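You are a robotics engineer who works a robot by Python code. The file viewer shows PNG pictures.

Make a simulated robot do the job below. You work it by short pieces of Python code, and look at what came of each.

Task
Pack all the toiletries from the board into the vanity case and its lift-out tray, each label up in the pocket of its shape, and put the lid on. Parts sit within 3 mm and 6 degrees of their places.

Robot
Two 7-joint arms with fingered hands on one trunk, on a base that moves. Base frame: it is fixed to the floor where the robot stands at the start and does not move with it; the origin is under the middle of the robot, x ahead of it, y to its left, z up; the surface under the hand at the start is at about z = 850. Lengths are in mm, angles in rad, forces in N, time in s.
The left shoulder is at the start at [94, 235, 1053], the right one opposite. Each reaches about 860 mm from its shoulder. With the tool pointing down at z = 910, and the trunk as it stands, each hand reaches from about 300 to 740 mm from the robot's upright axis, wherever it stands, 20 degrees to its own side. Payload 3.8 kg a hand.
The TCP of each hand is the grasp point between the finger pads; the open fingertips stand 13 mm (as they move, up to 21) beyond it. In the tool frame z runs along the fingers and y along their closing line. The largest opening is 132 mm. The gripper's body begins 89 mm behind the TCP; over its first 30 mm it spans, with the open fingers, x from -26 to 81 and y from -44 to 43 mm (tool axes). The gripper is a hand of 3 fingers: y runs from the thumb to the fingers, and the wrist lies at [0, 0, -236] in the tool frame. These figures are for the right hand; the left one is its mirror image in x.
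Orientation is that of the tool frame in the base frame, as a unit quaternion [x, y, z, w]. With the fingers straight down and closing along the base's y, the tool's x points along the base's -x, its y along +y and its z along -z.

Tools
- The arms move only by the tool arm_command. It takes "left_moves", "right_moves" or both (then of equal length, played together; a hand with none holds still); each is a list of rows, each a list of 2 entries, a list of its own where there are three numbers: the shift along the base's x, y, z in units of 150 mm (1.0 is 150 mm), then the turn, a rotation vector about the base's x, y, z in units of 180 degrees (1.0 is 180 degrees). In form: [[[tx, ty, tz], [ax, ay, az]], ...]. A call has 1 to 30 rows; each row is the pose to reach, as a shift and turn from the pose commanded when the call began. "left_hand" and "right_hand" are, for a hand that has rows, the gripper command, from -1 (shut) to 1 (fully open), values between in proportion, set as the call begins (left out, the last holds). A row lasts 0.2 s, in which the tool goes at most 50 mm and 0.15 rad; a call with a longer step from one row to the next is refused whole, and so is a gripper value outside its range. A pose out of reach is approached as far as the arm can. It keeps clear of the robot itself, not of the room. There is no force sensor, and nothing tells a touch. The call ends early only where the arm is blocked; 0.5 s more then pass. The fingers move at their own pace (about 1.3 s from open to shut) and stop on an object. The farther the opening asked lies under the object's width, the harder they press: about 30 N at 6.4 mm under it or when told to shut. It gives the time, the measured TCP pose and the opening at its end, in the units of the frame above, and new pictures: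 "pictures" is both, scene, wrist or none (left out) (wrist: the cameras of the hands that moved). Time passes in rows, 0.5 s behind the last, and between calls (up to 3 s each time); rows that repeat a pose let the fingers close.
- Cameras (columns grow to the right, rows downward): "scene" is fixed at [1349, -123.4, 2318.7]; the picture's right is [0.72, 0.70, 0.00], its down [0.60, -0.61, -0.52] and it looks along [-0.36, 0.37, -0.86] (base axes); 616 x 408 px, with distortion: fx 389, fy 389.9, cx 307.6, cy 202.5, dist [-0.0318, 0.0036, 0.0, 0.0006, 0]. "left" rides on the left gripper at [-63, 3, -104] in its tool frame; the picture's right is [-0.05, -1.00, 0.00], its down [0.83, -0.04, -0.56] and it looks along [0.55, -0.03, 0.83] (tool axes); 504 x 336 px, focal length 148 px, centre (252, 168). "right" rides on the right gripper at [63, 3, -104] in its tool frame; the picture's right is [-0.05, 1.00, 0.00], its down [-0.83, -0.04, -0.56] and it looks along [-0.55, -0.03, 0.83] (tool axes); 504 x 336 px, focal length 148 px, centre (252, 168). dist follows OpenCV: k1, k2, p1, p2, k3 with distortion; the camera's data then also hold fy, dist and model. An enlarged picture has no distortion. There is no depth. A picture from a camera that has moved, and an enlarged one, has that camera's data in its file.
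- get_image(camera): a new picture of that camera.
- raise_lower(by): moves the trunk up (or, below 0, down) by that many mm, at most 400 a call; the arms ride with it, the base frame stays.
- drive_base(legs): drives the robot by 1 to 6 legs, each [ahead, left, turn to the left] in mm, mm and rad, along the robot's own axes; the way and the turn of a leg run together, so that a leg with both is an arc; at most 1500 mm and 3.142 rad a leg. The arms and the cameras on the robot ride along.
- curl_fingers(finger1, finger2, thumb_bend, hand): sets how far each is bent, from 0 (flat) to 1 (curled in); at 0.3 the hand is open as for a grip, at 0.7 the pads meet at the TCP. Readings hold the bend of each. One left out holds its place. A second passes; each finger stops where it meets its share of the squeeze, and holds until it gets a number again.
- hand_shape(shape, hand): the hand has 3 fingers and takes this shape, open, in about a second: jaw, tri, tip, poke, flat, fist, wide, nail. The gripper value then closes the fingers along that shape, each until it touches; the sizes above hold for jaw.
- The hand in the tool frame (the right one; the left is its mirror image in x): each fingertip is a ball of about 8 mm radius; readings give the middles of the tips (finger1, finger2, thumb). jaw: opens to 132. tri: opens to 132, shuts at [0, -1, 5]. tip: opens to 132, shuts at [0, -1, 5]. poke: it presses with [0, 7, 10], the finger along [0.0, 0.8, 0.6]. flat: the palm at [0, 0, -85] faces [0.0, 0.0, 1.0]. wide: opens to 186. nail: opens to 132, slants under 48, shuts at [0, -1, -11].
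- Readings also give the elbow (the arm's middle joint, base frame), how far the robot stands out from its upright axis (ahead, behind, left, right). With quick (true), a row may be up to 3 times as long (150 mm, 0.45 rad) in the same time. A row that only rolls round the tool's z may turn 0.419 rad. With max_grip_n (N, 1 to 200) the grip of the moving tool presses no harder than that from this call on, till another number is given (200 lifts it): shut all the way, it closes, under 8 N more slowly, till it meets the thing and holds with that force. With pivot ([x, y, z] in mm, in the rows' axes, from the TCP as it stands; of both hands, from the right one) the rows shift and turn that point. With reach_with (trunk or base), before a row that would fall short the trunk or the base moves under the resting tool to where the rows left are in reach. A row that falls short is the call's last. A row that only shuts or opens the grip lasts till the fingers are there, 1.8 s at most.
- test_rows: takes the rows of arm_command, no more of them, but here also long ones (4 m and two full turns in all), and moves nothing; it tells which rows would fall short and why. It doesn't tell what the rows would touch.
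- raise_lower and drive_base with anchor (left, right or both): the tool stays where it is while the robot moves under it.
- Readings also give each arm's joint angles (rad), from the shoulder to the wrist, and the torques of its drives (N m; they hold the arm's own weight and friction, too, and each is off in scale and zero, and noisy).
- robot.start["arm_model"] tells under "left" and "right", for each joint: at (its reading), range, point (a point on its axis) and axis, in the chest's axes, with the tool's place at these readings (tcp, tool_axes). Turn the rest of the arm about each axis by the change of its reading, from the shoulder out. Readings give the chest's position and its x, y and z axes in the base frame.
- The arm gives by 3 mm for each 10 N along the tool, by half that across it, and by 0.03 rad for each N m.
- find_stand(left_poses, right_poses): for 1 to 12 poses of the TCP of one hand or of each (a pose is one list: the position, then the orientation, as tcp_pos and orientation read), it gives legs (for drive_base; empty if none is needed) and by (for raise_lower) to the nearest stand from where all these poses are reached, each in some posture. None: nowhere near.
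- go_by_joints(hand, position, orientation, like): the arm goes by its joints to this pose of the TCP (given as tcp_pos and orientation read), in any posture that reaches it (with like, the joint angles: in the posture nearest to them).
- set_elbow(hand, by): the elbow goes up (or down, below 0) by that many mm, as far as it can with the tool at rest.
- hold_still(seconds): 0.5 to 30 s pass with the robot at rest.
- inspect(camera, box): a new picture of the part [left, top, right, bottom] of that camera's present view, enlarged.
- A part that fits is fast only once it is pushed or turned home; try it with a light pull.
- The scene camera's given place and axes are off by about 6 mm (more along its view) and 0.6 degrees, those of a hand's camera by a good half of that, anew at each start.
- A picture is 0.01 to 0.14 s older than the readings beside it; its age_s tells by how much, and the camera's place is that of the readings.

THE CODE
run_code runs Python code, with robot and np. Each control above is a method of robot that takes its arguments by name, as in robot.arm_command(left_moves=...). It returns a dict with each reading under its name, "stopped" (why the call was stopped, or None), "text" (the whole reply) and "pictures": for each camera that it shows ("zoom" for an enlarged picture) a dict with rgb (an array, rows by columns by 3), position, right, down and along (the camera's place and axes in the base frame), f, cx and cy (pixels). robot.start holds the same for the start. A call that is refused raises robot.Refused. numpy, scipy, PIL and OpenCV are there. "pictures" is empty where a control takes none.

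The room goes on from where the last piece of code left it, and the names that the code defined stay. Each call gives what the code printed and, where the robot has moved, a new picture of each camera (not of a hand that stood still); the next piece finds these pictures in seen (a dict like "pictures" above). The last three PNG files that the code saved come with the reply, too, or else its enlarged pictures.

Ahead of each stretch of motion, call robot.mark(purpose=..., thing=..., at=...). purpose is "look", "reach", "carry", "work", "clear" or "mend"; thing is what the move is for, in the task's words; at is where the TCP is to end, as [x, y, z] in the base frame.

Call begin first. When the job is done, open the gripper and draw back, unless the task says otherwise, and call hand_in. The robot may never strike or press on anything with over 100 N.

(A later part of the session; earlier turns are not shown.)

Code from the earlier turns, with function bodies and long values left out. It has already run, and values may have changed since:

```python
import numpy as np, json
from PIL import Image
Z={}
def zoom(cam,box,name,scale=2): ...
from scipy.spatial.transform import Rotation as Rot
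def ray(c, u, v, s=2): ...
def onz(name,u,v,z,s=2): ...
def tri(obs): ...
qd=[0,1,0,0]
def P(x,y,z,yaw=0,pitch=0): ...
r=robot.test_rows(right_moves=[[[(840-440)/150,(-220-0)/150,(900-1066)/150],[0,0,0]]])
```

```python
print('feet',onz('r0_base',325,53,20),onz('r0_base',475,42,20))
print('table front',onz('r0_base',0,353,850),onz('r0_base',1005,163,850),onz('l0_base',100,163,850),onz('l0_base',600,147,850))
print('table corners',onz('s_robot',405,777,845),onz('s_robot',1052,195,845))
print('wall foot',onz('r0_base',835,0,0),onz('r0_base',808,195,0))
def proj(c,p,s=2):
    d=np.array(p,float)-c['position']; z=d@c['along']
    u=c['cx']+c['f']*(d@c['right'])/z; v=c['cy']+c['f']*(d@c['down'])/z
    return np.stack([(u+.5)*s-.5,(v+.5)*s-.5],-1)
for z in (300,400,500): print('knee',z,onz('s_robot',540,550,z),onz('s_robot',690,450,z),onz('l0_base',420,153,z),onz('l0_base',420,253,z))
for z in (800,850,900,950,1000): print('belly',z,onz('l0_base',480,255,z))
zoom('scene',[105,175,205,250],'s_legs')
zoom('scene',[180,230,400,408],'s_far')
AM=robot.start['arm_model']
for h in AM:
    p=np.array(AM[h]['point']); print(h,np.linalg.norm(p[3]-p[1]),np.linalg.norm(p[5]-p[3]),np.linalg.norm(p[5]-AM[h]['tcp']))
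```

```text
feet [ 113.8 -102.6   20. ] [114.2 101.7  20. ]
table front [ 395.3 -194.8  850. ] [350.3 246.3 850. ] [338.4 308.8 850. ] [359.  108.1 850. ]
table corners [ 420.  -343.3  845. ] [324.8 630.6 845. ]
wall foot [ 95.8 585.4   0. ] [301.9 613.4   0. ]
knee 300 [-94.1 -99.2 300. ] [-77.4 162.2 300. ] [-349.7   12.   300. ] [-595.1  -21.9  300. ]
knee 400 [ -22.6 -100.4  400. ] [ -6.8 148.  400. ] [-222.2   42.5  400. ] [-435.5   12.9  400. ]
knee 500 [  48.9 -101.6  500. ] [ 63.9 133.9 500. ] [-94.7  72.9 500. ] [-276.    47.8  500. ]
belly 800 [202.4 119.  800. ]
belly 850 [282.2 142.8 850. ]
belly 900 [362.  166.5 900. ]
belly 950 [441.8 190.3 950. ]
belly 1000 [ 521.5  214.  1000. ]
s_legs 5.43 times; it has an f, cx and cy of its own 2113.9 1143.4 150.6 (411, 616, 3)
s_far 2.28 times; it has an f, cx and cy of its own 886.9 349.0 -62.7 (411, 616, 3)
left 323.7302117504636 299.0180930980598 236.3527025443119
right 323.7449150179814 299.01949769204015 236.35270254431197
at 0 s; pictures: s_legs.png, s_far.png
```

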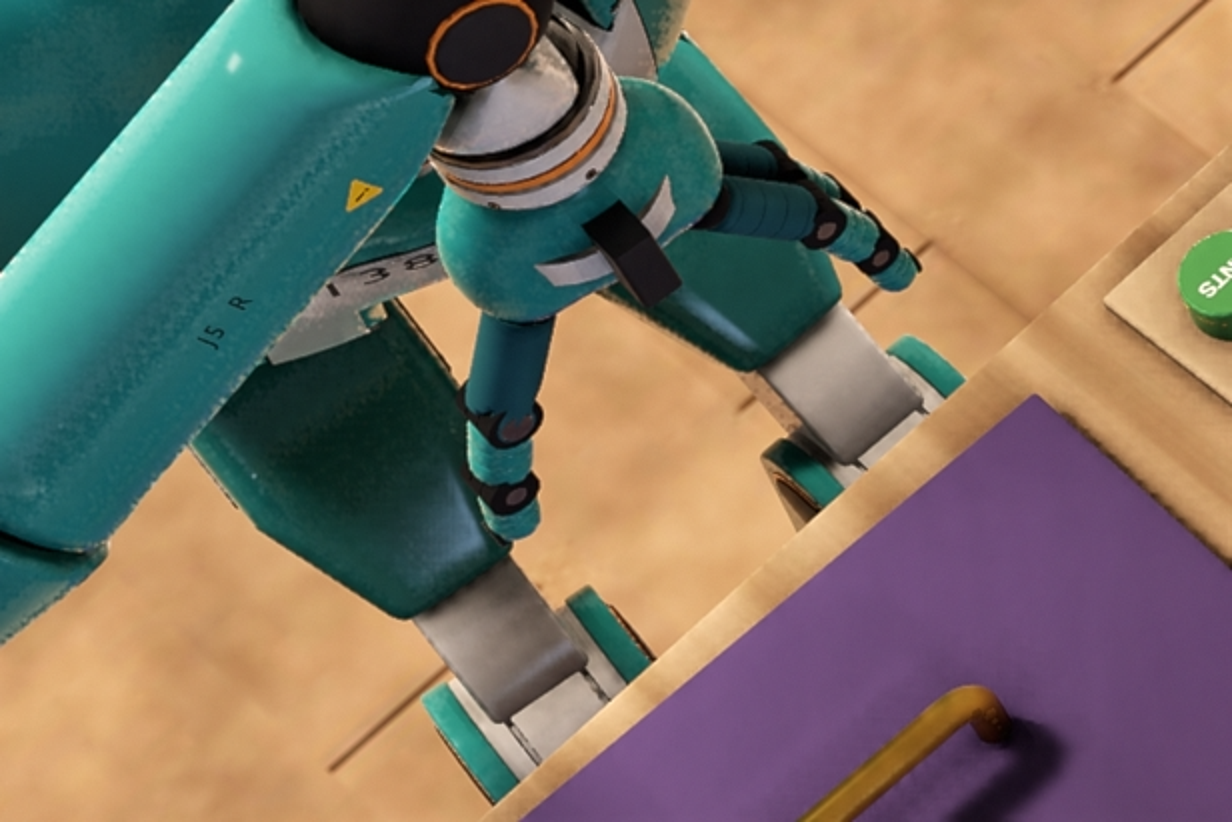

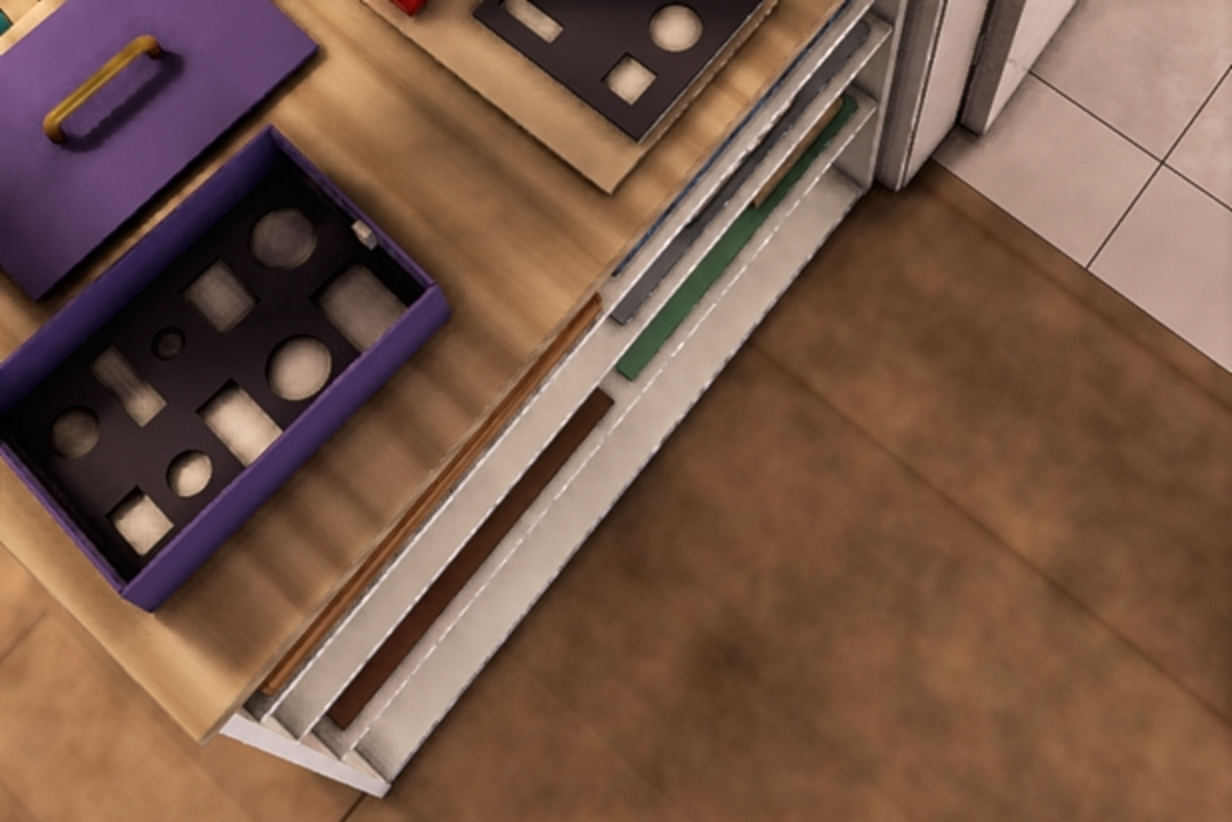

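```python
import time, cv2
def mosaic(cam,box,k):
    W,H=(616,408) if cam=='scene' else (504,336)
    f0=389.0 if cam=='scene' else 148.2
    c0=(307.6,202.5) if cam=='scene' else (252.,168.)
    tw,th=W/k,H/k
    l,t,r_,b=box
    m=3 if cam=='scene' else 1
    nx=max(1,int(np.ceil((r_-l-2*m)/(tw-2*m)-1e-6)));ny=max(1,int(np.ceil((b-t-2*m)/(th-2*m)-1e-6)))
    xs=np.linspace(l,r_-tw,nx) if nx>1 else [(l+r_-tw)/2]
    ys=np.linspace(t,b-th,ny) if ny>1 else [(t+b-th)/2]
    F=f0*k; cx=(c0[0]-l)*k; cy=(c0[1]-t)*k
    OW,OH=int((r_-l)*k),int((b-t)*k)
    acc=np.zeros((OH,OW,3),np.float32);wt=np.zeros((OH,OW),np.float32)
    for y in ys:
        for x in xs:
            x=float(np.clip(x,0,W-tw));y=float(np.clip(y,0,H-th))
            z=robot.inspect(camera=cam,box=[x,y,x+tw,y+th])['pictures']['zoom']
            s=F/z['f']
            M=np.array([[s,0,cx-s*z['cx']],[0,s,cy-s*z['cy']]])
            h,w=z['rgb'].shape[:2]
            ww=np.minimum(np.minimum(np.arange(w)+.1,np.arange(w)[::-1]+.1)[None,:],np.minimum(np.arange(h)+.1,np.arange(h)[::-1]+.1)[:,None]).astype(np.float32)
            ww=np.minimum(ww,8)
            wi=cv2.warpAffine(ww,M,(OW,OH))
            acc+=cv2.warpAffine(z['rgb'].astype(np.float32),M,(OW,OH),flags=cv2.INTER_CUBIC,borderMode=cv2.BORDER_REPLICATE)*wi[...,None];wt+=wi
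    img=np.clip(acc/np.maximum(wt,1e-6)[...,None],0,255).astype(np.uint8)
    return dict(rgb=img,f=F,cx=cx,cy=cy,position=np.array(z['position'],float),right=np.array(z['right']),down=np.array(z['down']),along=np.array(z['along']),cam=cam)
V={}
t0=time.time()
V['S0']=mosaic('scene',[110,135,365,385],6); print(time.time()-t0)
V['L0']=mosaic('left',[0,0,504,240],4); print(time.time()-t0)
V['R0']=mosaic('right',[130,40,504,270],4); print(time.time()-t0)
for k in V: Image.fromarray(V[k]['rgb']).save(k+'.png'); print(k,V[k]['rgb'].shape,V[k]['position'],V[k]['cx'],V[k]['cy'])
```

```text
20.688263654708862
37.70333003997803
46.474854946136475
S0 (1500, 1530, 3) [1349.  -123.4 2318.7] 1185.6000000000001 405.0
L0 (960, 2016, 3) [ 626.7  245.3 1065.9] 1008.0 672.0
R0 (920, 1496, 3) [ 376.9    1.2 1170.7] 488.0 512.0
at 0 s; pictures: S0.png, R0.png
```

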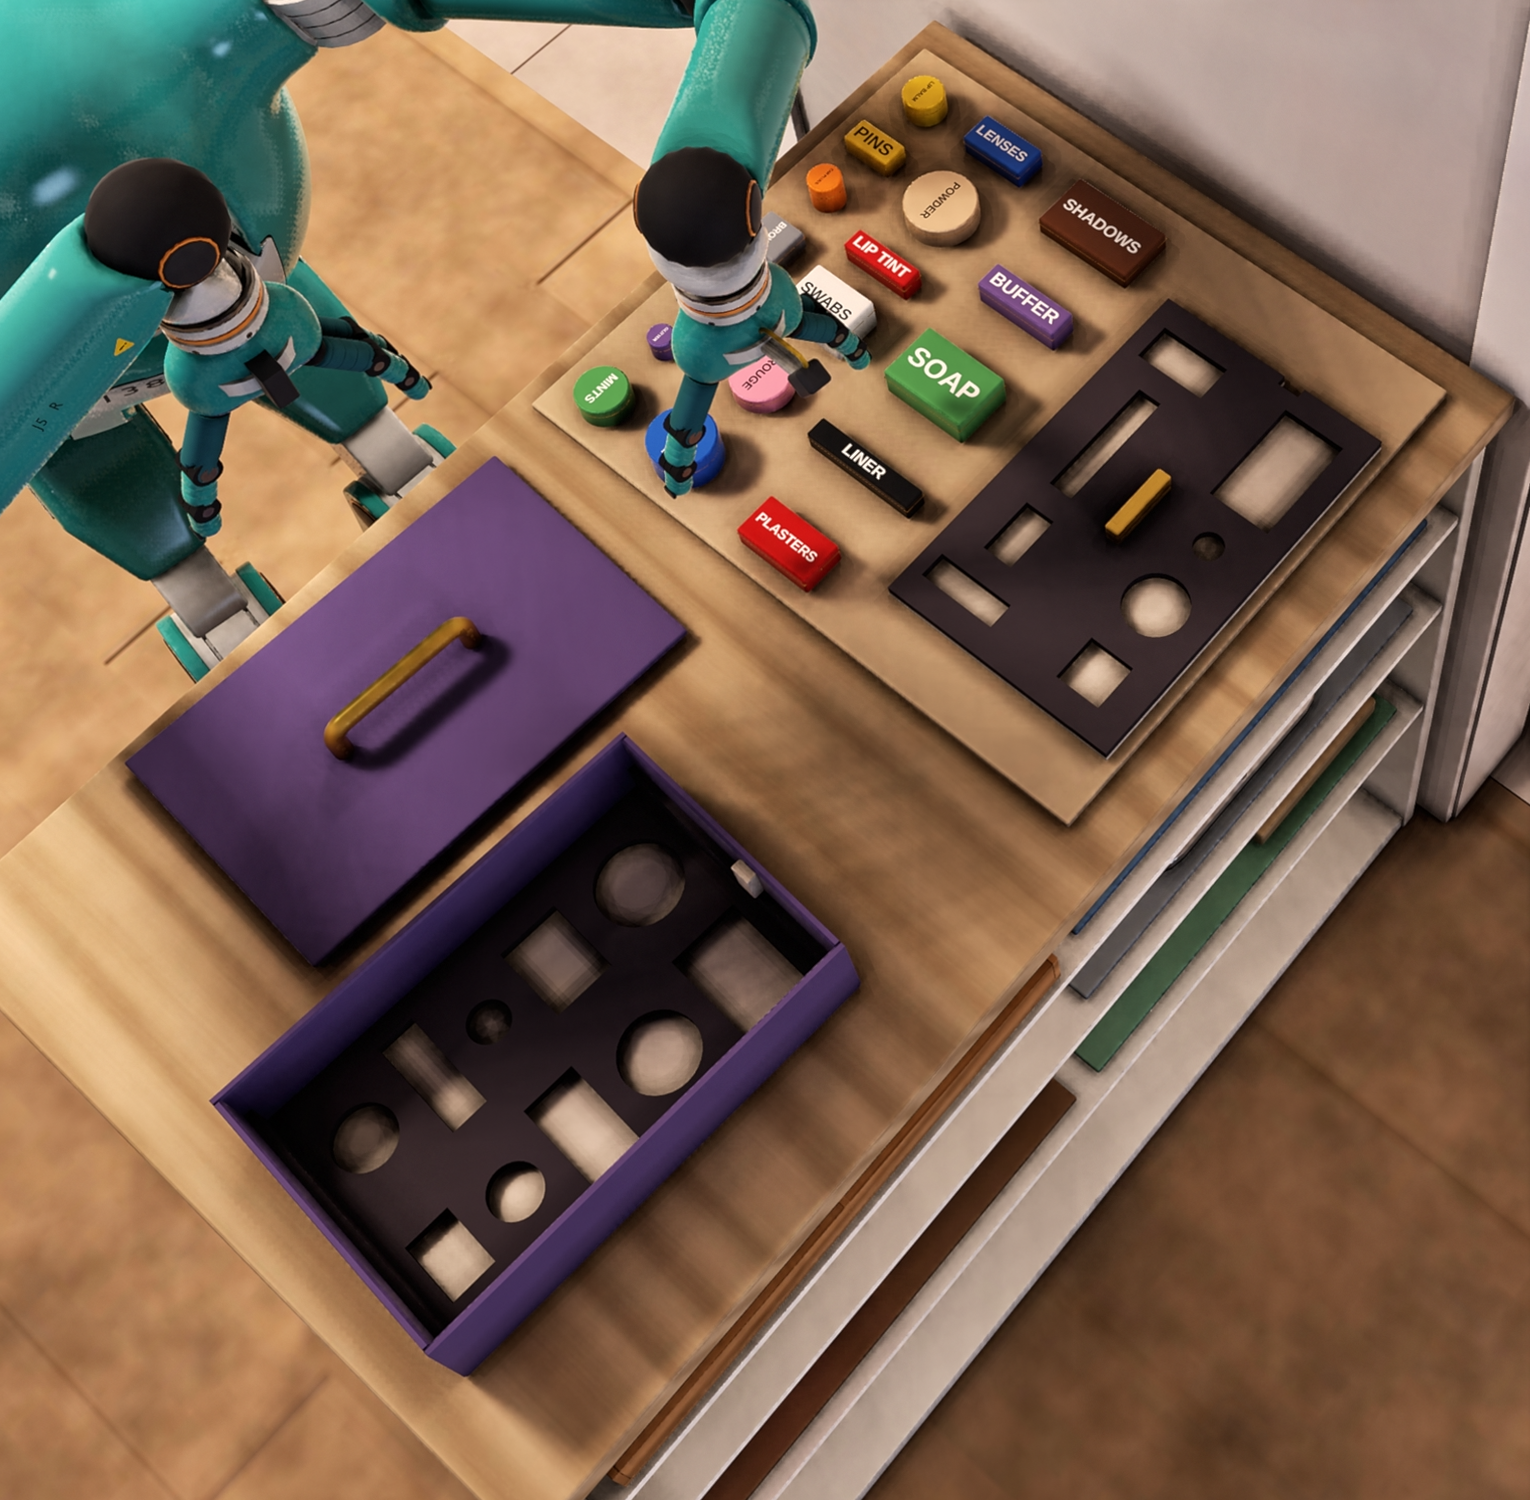

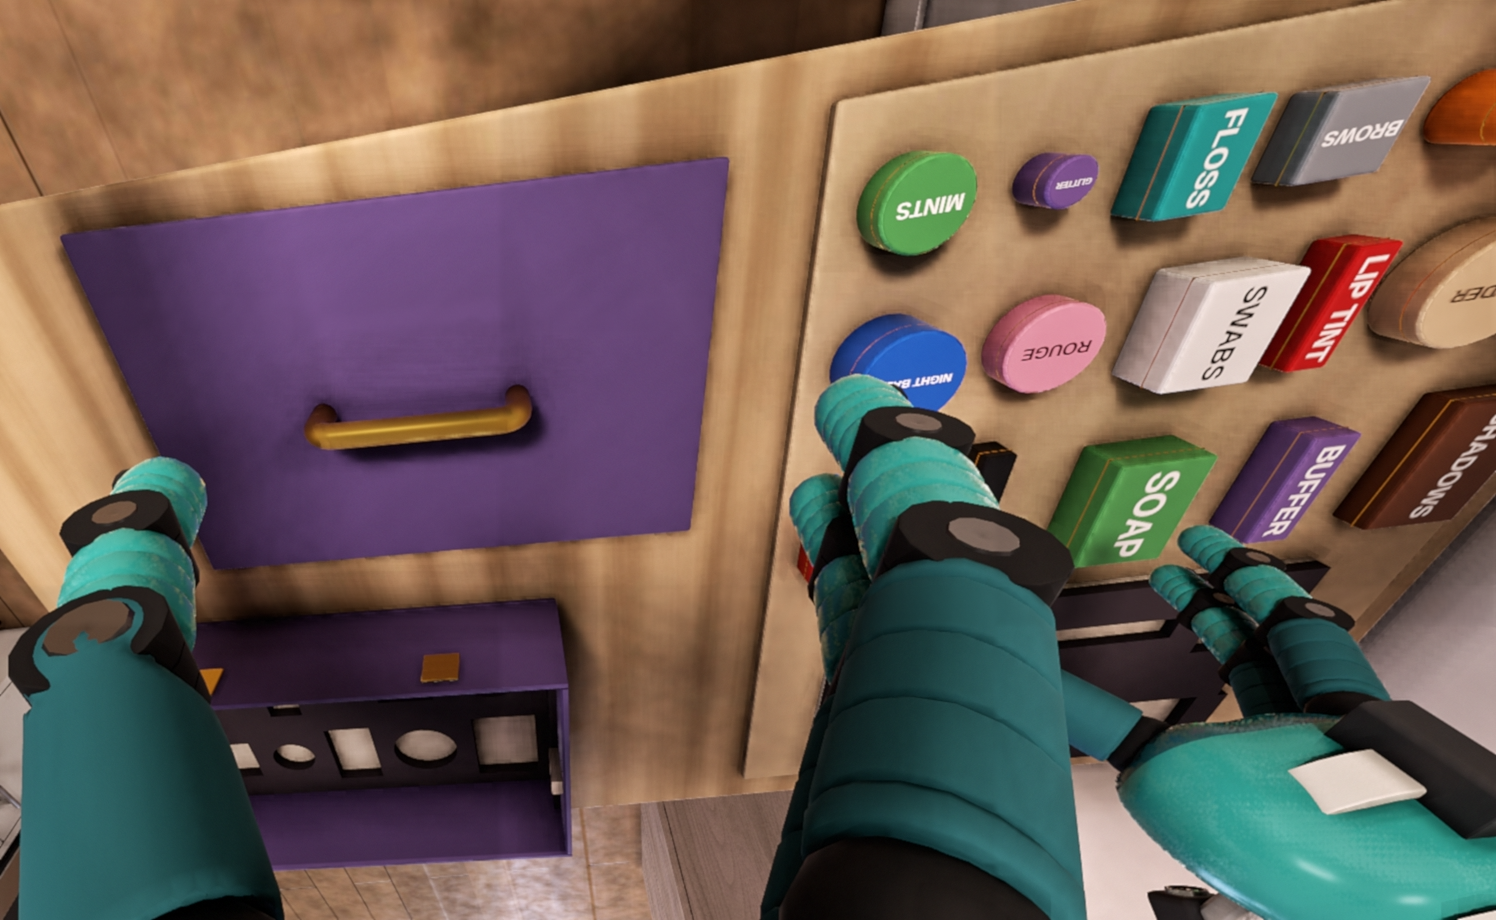

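View /workdir/runs/start0/L0.png

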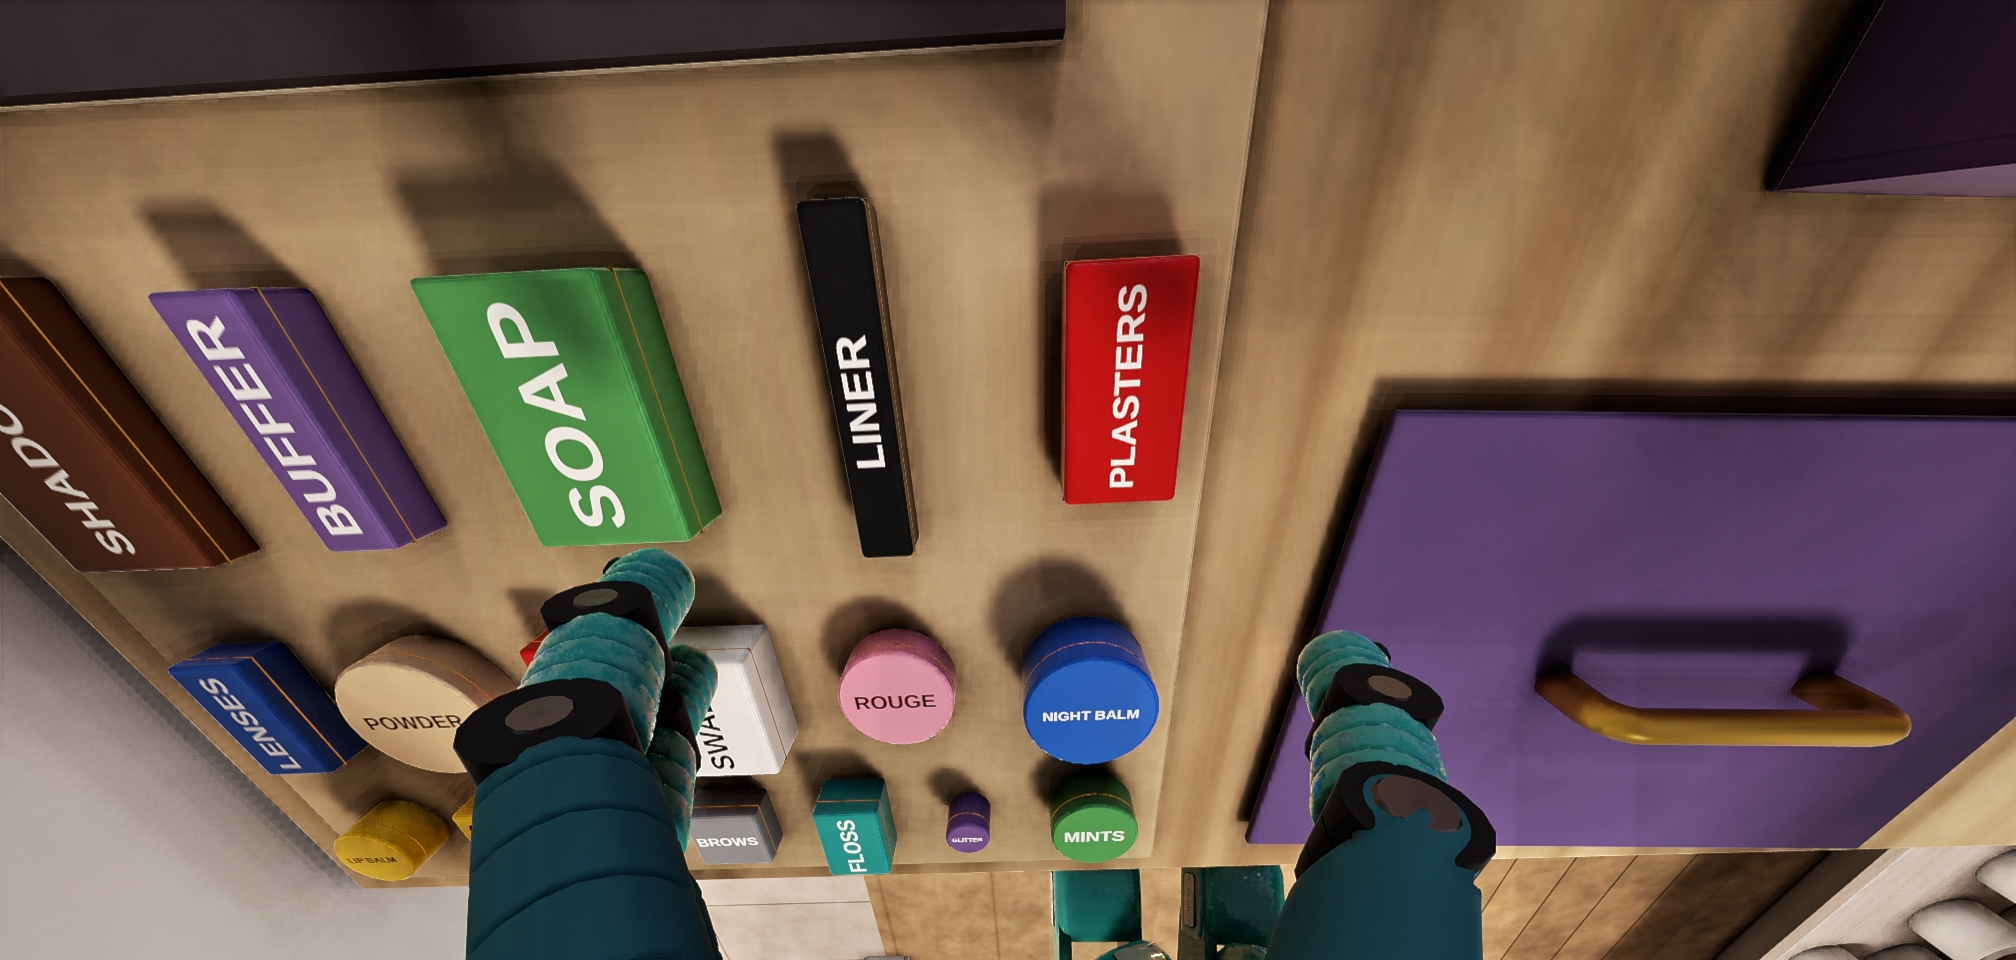

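```python
from scipy.optimize import least_squares
PAR={'cam_scene':np.zeros(6),'cam_left':np.zeros(6),'cam_right':np.zeros(6)}
def campose(v,c=None,dv=None):
    if c is None: c=PAR['cam_'+v['cam']]
    if '_R' not in v:
        R=np.stack([v['right'],v['down'],v['along']],1).astype(float); U,_,Vt=np.linalg.svd(R); v['_R']=U@Vt
    if dv is None: dv=PAR.get('dv_'+v.get('name','?'),np.zeros(6))
    c=c+dv
    R=v['_R']
    return v['position']+R@c[:3], R@Rot.from_rotvec(c[3:]*1e-3).as_matrix()
def prj(v,p,pose=None):
    o,R=pose if pose is not None else campose(v)
    q=(np.asarray(p,float)-o)@R
    return np.stack([v['cx']+v['f']*q[...,0]/q[...,2],v['cy']+v['f']*q[...,1]/q[...,2]],-1)
def back(v,u,w,z):
    o,R=campose(v); d=R@np.array([(u-v['cx'])/v['f'],(w-v['cy'])/v['f'],1]); return o+d*(z-o[2])/d[2]
def tri2(obs):
    A=np.zeros((3,3));b=np.zeros(3);L=[]
    for n,u,w in obs:
        v=V[n];o,R=campose(v); d=R@np.array([(u-v['cx'])/v['f'],(w-v['cy'])/v['f'],1]);d/=np.linalg.norm(d)
        M=np.eye(3)-np.outer(d,d);A+=M;b+=M@o;L.append((o,M))
    p=np.linalg.solve(A,b); return p,[round(float(np.linalg.norm(M@(p-o))),1) for o,M in L]
for k in V: V[k]['name']=k
PT={'b1':[('S0',533,405),('L0',1153,857),('R0',838,101)],'b2':[('S0',1069,823),('R0',747,778)],
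'lA':[('S0',496,457),('L0',1250,843),('R0',728,157)],'lB':[('S0',688,632),('L0',1397,410),('R0',689,529)],'lC':[('S0',314,965),('R0',215,569)],'lD':[('S0',126,763),('L0',1858,847),('R0',61,236)],
'cA':[('S0',623,734),('R0',568,685)],'cB':[('S0',842,942),('R0',571,855)],'t1':[('S0',888,590),('L0',1066,28)],
'mints':[('S0',602,388),('L0',1094,836),('R0',930,207)],'rouge':[('L0',895,702),('R0',1056,351)],'glit':[('L0',967,840),('R0',1074,183)],
'soapc':[('S0',1005,378),('L0',412,280)],'soapd':[('S0',930,329),('L0',543,546),('R0',1216,452)],'bufd':[('S0',998,265),('L0',330,550),('R0',1360,432)],'pl':[('S0',771,497),('L0',1066,503)],'lens':[('S0',1042,157),('L0',170,669)]}
names=list(PT)
x0=np.concatenate([np.zeros(18)]+[tri2(PT[n])[0] for n in names])
def res(x):
    C={'scene':x[:6],'left':x[6:12],'right':x[12:18]}
    r=[C['scene']/[4,4,8,7,7,7],C['left']/[2,2,2,4,4,4],C['right']/[2,2,2,4,4,4]]
    for i,n in enumerate(names):
        for vn,u,w in PT[n]:
            v=V[vn]; r.append((prj(v,x[18+3*i:21+3*i],campose(v,C[v['cam']]))-[u,w])/1.5)
    return np.concatenate(r)
s=least_squares(res,x0); x=s.x
print(x[:18].reshape(3,6),np.abs(s.fun[18:]).max(),s.fun[18:].std())
PAR['cam_scene'],PAR['cam_left'],PAR['cam_right']=x[:6].copy(),x[6:12].copy(),x[12:18].copy()
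for i,n in enumerate(names): print(n,x[18+3*i:21+3*i])
def ortho(v,z,xr,yr,s=2,name=None,grid=50,gain=1.0):
    # picture: up = +x, left = +y
    xs=xr[1]-np.arange(int((xr[1]-xr[0])*s))/s; ys=yr[1]-np.arange(int((yr[1]-yr[0])*s))/s
    X,Y=np.meshgrid(xs,ys,indexing='ij'); uv=prj(v,np.stack([X,Y,np.full_like(X,z)],-1)).astype(np.float32)
    im=cv2.remap(v['rgb'],uv[...,0],uv[...,1],cv2.INTER_CUBIC)
    if gain!=1: im=(255*(im/255.)**(1/gain)).astype(np.uint8)
    if grid:
        for gx in range(int(np.ceil(xr[0]/grid))*grid,int(xr[1])+1,grid):
            r_=int(round((xr[1]-gx)*s)); cv2.line(im,(0,r_),(12,r_),(0,255,255),1); cv2.putText(im,str(gx),(14,r_+4),0,.4,(0,255,255),1)
        for gy in range(int(np.ceil(yr[0]/grid))*grid,int(yr[1])+1,grid):
            c_=int(round((yr[1]-gy)*s)); cv2.line(im,(c_,0),(c_,12),(0,255,255),1); cv2.putText(im,str(gy),(c_-12,24),0,.4,(0,255,255),1)
    if name: Image.fromarray(im).save(name+'.png')
    return im
ortho(V['S0'],882,(350,680),(140,620),2.5,'o1')
ortho(V['S0'],868,(640,900),(220,600),3,'o2',gain=1.5)
ortho(V['S0'],862,(650,910),(-300,80),3,'o3',gain=2)
```

```text
[[ -1.4   0.6   8.9  -1.3 -13.8  -1.5]
 [ -0.5  -2.7  -1.6   4.5   1.6  -2.1]
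 [ -0.7  -1.8  -2.1   2.9   0.    2.8]] 2.2004058182615913 0.44953341731046503
b1 [376.2 154.8 855.8]
b2 [887.7 208.1 855.1]
lA [394.7 108.8 859.8]
lB [601.4 118.5 858.8]
lC [ 615.6 -196.5  859.9]
lD [ 409.3 -206.3  859.8]
cA [664.2  33.1 928.3]
cB [867.4  40.9 928. ]
t1 [679.6 235.1 865.7]
mints [417.3 194.5 879.1]
rouge [488.  283.1 876.7]
glit [411.4 253.4 879.2]
soapc [620.9 401.2 880.9]
soapd [549.2 393.3 882. ]
bufd [542.4 467.1 879.3]
pl [569.5 223.7 872.9]
lens [487.8 561.3 875. ]
at 0 s; pictures: o1.png, o2.png, o3.png
```

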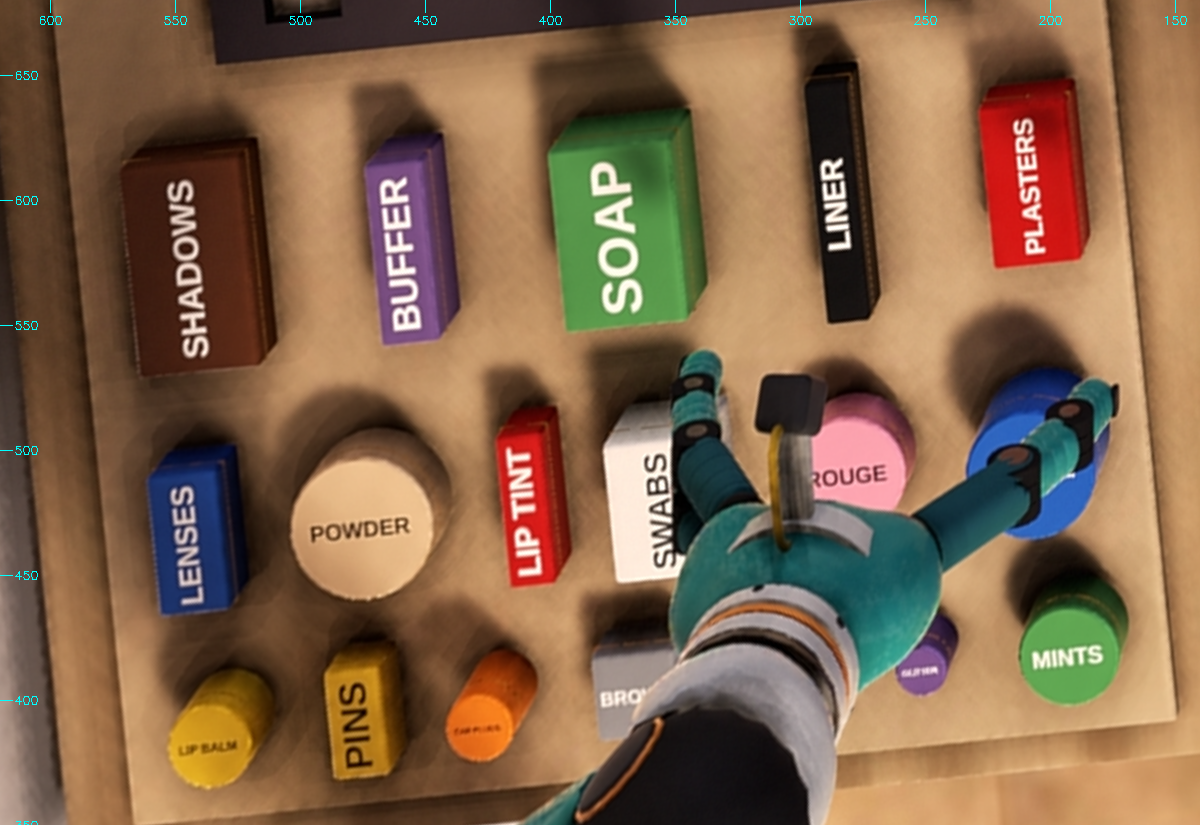

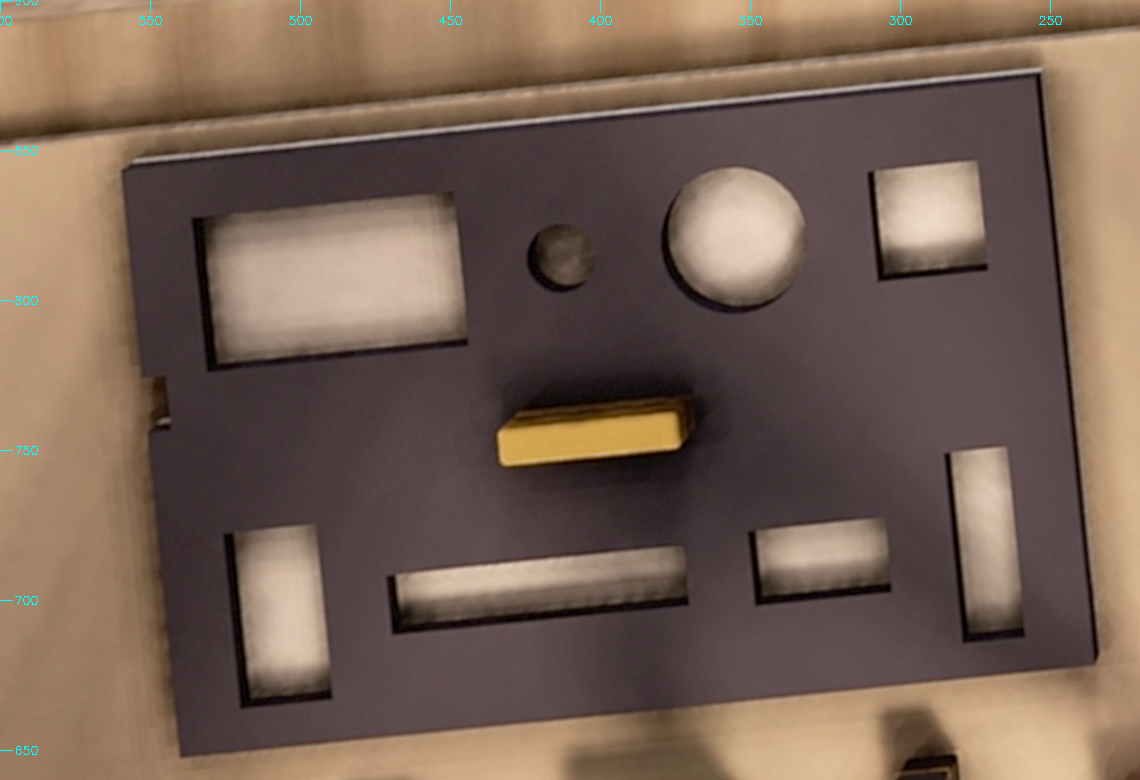

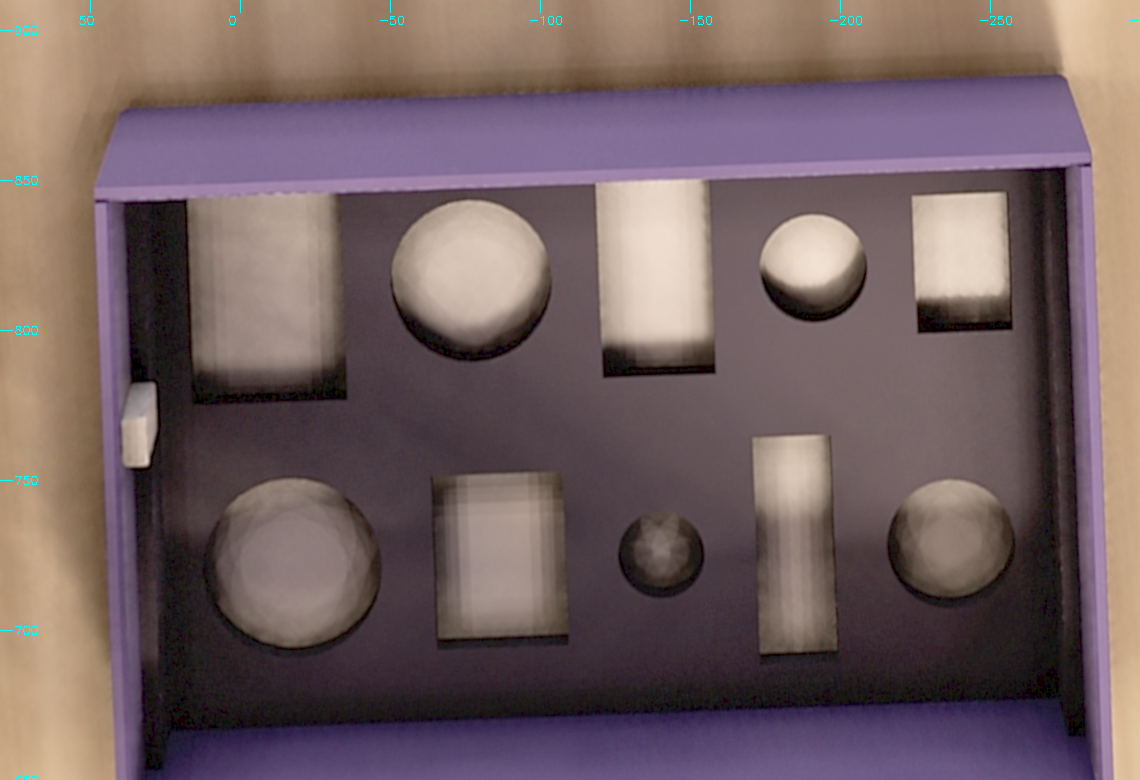

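```python
src=r'''
import numpy as np, cv2
from scipy.ndimage import map_coordinates, gaussian_filter1d
from scipy.spatial.transform import Rotation as Rot
from PIL import Image
def R2(a):
    a=np.radians(a); return np.array([[np.cos(a),-np.sin(a),0],[np.sin(a),np.cos(a),0],[0,0,1.]])
RB=1.5
def local_shape(kind,dims,n=9):
    # inner shape of a rounded body, origin at the middle of its underside: points, tangents, vertices
    r=RB
    if kind=='box':
        L,W,H=dims; a,b=L/2-r,W/2-r; P=[];T=[]
        s=np.linspace(-.85,.85,n)
        for z in (r,H-r):
            for sg in (-1,1):
                P.append(np.stack([a*s,sg*b+0*s,z+0*s],1));T.append(np.tile([1.,0,0],(n,1)))
                P.append(np.stack([sg*a+0*s,b*s,z+0*s],1));T.append(np.tile([0,1.,0],(n,1)))
        s3=np.array([.25,.5,.75])
        for sx in (-1,1):
            for sy in (-1,1):
                P.append(np.stack([sx*a+0*s3,sy*b+0*s3,r+(H-2*r)*s3],1));T.append(np.tile([0,0,1.],(3,1)))
        Vx=np.array([[sx*a,sy*b,z] for sx in(-1,1) for sy in(-1,1) for z in (r,H-r)])
        return np.concatenate(P),np.concatenate(T),Vx
    else:
        D,H=dims[0],dims[-1]; a=D/2-r; th=np.arange(48)*np.pi/24;P=[];T=[]
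        for z in (r,H-r):
            P.append(np.stack([a*np.cos(th),a*np.sin(th),z+0*th],1));T.append(np.stack([-np.sin(th),np.cos(th),0*th],1))
        P=np.concatenate(P); return P,np.concatenate(T),P
def silhouette(kind,dims,pos,Rm,C,sel=None):
    P,T,Vx=local_shape(kind,dims); c=(C-pos)@Rm
    if kind=='cyl':
        a=dims[0]/2-RB; d=np.hypot(c[0],c[1]); H=dims[-1]
        al=np.arccos(min(a/d,.999)); ph=np.arctan2(c[1],c[0]); s3=np.array([.25,.5,.75])
        ex=np.array([[a*np.cos(ph+sg*al),a*np.sin(ph+sg*al),RB+(H-2*RB)*s] for sg in(-1,1) for s in s3])
        P=np.concatenate([P,ex]);T=np.concatenate([T,np.tile([0,0,1.],(6,1))])
    N=np.cross(T,P-c);N/=np.linalg.norm(N,axis=1)[:,None]+1e-12
    cen=np.array([0,0,dims[-1]/2]); N*=np.sign(((P-cen)*N).sum(1))[:,None]
    if sel is None:
        sel=np.where(((Vx@N.T)-(P*N).sum(1)).max(0)<0.05)[0]
    P=P[sel]+RB*N[sel]
    return P@Rm.T+pos,N[sel]@Rm.T,sel
def ray_hits(kind,dims,pos,Rm,C,P,grow=1.5):
    # does the segment C->P pass through the body
    c=(C-pos)@Rm; p=(P-pos)@Rm; d=p-c; d=np.where(np.abs(d)<1e-9,1e-9,d)
    H=dims[-1]
    t0=(-grow-c[2])/d[:,2];t1=(H+grow-c[2])/d[:,2];lo=np.minimum(t0,t1);hi=np.maximum(t0,t1)
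    if kind=='box':
        for k in (0,1):
            h=dims[k]/2+grow;t0=(-h-c[k])/d[:,k];t1=(h-c[k])/d[:,k];lo=np.maximum(lo,np.minimum(t0,t1));hi=np.minimum(hi,np.maximum(t0,t1))
    else:
        A=d[:,0]**2+d[:,1]**2;B=d[:,0]*c[0]+d[:,1]*c[1];Cc=c[0]**2+c[1]**2-(dims[0]/2+grow)**2
        ds=B*B-A*Cc;ok=ds>0;sq=np.sqrt(np.maximum(ds,0))
        lo=np.where(ok,np.maximum(lo,(-B-sq)/A),9);hi=np.minimum(hi,(-B+sq)/A)
    return (lo<hi)&(lo<1)&(hi>0)
def capsule_hits(A,B,r,C,P):
    s=np.linspace(0,1,max(2,int(np.linalg.norm(B-A)/3)))[:,None];Q=A+(B-A)*s
    d=P-C;L=np.linalg.norm(d,axis=1);d=d/L[:,None]
    t=np.clip((Q-C)@d.T,0,L[None,:]);dist2=((Q-C)**2).sum(1)[:,None]-2*t*((Q-C)@d.T)+t*t
    return dist2.min(0)<r*r
def feat(v):
    if '_F' not in v:
        f=v['rgb'].astype(np.float32)
        f=255*((f+2)/257.)**0.7
        v['_F']=cv2.GaussianBlur(f,(0,0),0.8)
    return v['_F']
def search(v,uv,n2,rng,mode='chroma',wid=3.):
    F=feat(v);H,W=F.shape[:2]
    m=int(np.ceil(rng*2))+8; s=np.arange(-m,m+1)*.5; t2=np.stack([-n2[:,1],n2[:,0]],1)
    q=uv[:,None,None,:]+s[None,:,None,None]*n2[:,None,None,:]+np.linspace(-wid,wid,5)[None,None,:,None]*t2[:,None,None,:]
    prof=np.stack([map_coordinates(F[...,k],[q[...,1],q[...,0]],order=1,mode='nearest').mean(2) for k in range(3)],-1)
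    g=gaussian_filter1d(prof,1.5,axis=1,order=1)*2
    if mode=='chroma':
        lum=g.mean(-1); ch=g-lum[...,None]; sc=np.sqrt(4*(ch**2).sum(-1)+.6*lum**2)
    elif mode=='out_dark': sc=-g.mean(-1)
    elif mode=='out_light': sc=g.mean(-1)
    else: sc=np.linalg.norm(g,axis=-1)
    w=sc*np.exp(-.5*(s/(rng*.9))**2)[None,:]; w[:,np.abs(s)>rng]=-1
    i=np.clip(w.argmax(1),2,len(s)-3);ar=np.arange(len(uv))
    for _ in range(3):
        i=np.clip(i+(sc[ar,i+1]>sc[ar,i])-1*((sc[ar,i-1]>sc[ar,i])&(sc[ar,i+1]<=sc[ar,i])),2,len(s)-3)
    a,b,c=sc[ar,i-1],sc[ar,i],sc[ar,i+1]
    off=s[i]+.5*np.clip(.5*(a-c)/np.minimum(a-2*b+c,-1e-6),-1,1)
    ok=(b>=a)&(b>=c)&(np.abs(off)<=rng)&(uv[:,0]>rng+3)&(uv[:,0]<W-rng-4)&(uv[:,1]>rng+3)&(uv[:,1]<H-rng-4)
    return uv+off[:,None]*n2,b*ok
'''
open('geo.py','w').write(src); exec(src)
KIND={};
def additem(n,x,y,*d):
    KIND[n]='box' if len(d)==3 else 'cyl'
    PAR['pose_'+n]=np.array([x,y,5.8]); PAR['dim_'+n]=np.array(d,float)
for a in [('shadows',577,543,84,48,17),('buffer',580,458,72,23,25),('soap',587,374,72,48,27),('liner',603,284,97,16,15),('plasters',611,207,68,35,18),('lenses',468,542,56,28,20),('powder',470,474,56,24),('liptint',480,408,61,18,19),('swabs',479,354,56,42,30),('rouge',488,283,45,21),('nightbalm',494,206,50,32),('lipbalm',379,538,32,30),('pins',394,476,43,23,21),('earplugs',383,432,26,36),('brows',404,363,35,35,21),('floss',405,305,44,30,30),('glitter',411,253,19,23),('mints',417,194.5,39,24)]: additem(*a)
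PAR['zb']=np.array([855.5])
# pockets in the frames of tray and case
PAR['pose_tray']=np.array([761.5,397,5.8,866.]); PAR['dim_tray']=np.array([196.6,306.5])
PAR['pose_case']=np.array([769.7,-120.5,2.1,862.]); PAR['dim_case']=np.array([203.4,315.,928.])
PAR['pose_lid']=np.array([505.2,-43.9,2.65,859.7]); PAR['dim_lid']=np.array([206.7,315.4])
HOST={}
def addpocket(n,host,x,y,*d):
    HOST[n]=host; h=PAR['pose_'+host]; l=(np.array([x-h[0],y-h[1],0])@R2(h[2]))[:2]
    PAR['pk_'+n]=np.array([*l,*d],float)
for a in [('shadows',806.3,489.8,51,87),('glitter',814,413,22.6),('rouge',820.3,355.3,48),('brows',826.5,290.8,36.5,36.5),('lenses',694.7,507.3,58.5,30.7),('liner',703.7,420.7,19.7,99),('pins',713,326.7,24.5,45.5),('liptint',718.7,271.5,63.3,20.7)]: addpocket(a[0],'tray',*a[1:])
for a in [('soap',813.5,-9,74,51),('nightbalm',816.7,-77,53.4),('plasters',820,-138.6,70,37.5),('lipbalm',821,-191,35.4),('floss',822.7,-240.7,45.7,32),('powder',721.3,-17.7,59),('swabs',723.3,-86.7,57,43.5),('earplugs',725,-140.3,28.6),('buffer',728,-185,73.5,26),('mints',729.3,-237,42)]: addpocket(a[0],'case',*a[1:])
for n in HOST: print(n,HOST[n],PAR['pk_'+n])
# finger joints of the open right hand
print('discs right hand, near finger')
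def totool(p,pos,q): return (np.array(p)-pos)@Rot.from_quat(q).as_matrix()
st=robot.start
for nm,obs in [('L f dist',[('S0',840,343),('L0',596,597)]),('L f prox',[('S0',822,331),('L0',539,712)]),('L th dist',[('S0',681,472),('L0',1389,687)]),('L th prox',[('S0',688,440),('L0',1410,800)])]:
    p,e=tri2(obs);print(nm,totool(p,st['left_tcp_pos'],st['left_orientation']),e)
```

```text
shadows tray [53.9 87.8 51.  87. ]
glitter tray [53.8 10.6 22.6]
rouge tray [ 54.3 -47.4  48. ]
brows tray [  53.9 -112.2   36.5   36.5]
lenses tray [-55.3 116.5  58.5  30.7]
liner tray [-55.1  29.4  19.7  99. ]
pins tray [-55.4 -65.   24.5  45.5]
liptint tray [ -55.3 -120.5   63.3   20.7]
soap case [ 47.9 109.8  74.   51. ]
nightbalm case [48.6 41.7 53.4]
plasters case [ 49.6 -19.9  70.   37.5]
lipbalm case [ 48.7 -72.3  35.4]
floss case [  48.6 -122.1   45.7   32. ]
powder case [-44.6 104.5  59. ]
swabs case [-45.1  35.5  57.   43.5]
earplugs case [-45.4 -18.1  28.6]
buffer case [-44.  -62.9  73.5  26. ]
mints case [ -44.6 -114.9   42. ]
discs right hand, near finger
L f dist [-19.4  59.  -34.3] [6.3, 6.3]
L f prox [-14.2  53.7 -52.6] [6.4, 6.4]
L th dist [ -1.5 -71.7 -11. ] [1.2, 1.2]
L th prox [ -1.5 -59.5 -39.7] [0.1, 0.1]
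at 0 s; pictures: none, as the robot has not moved
```

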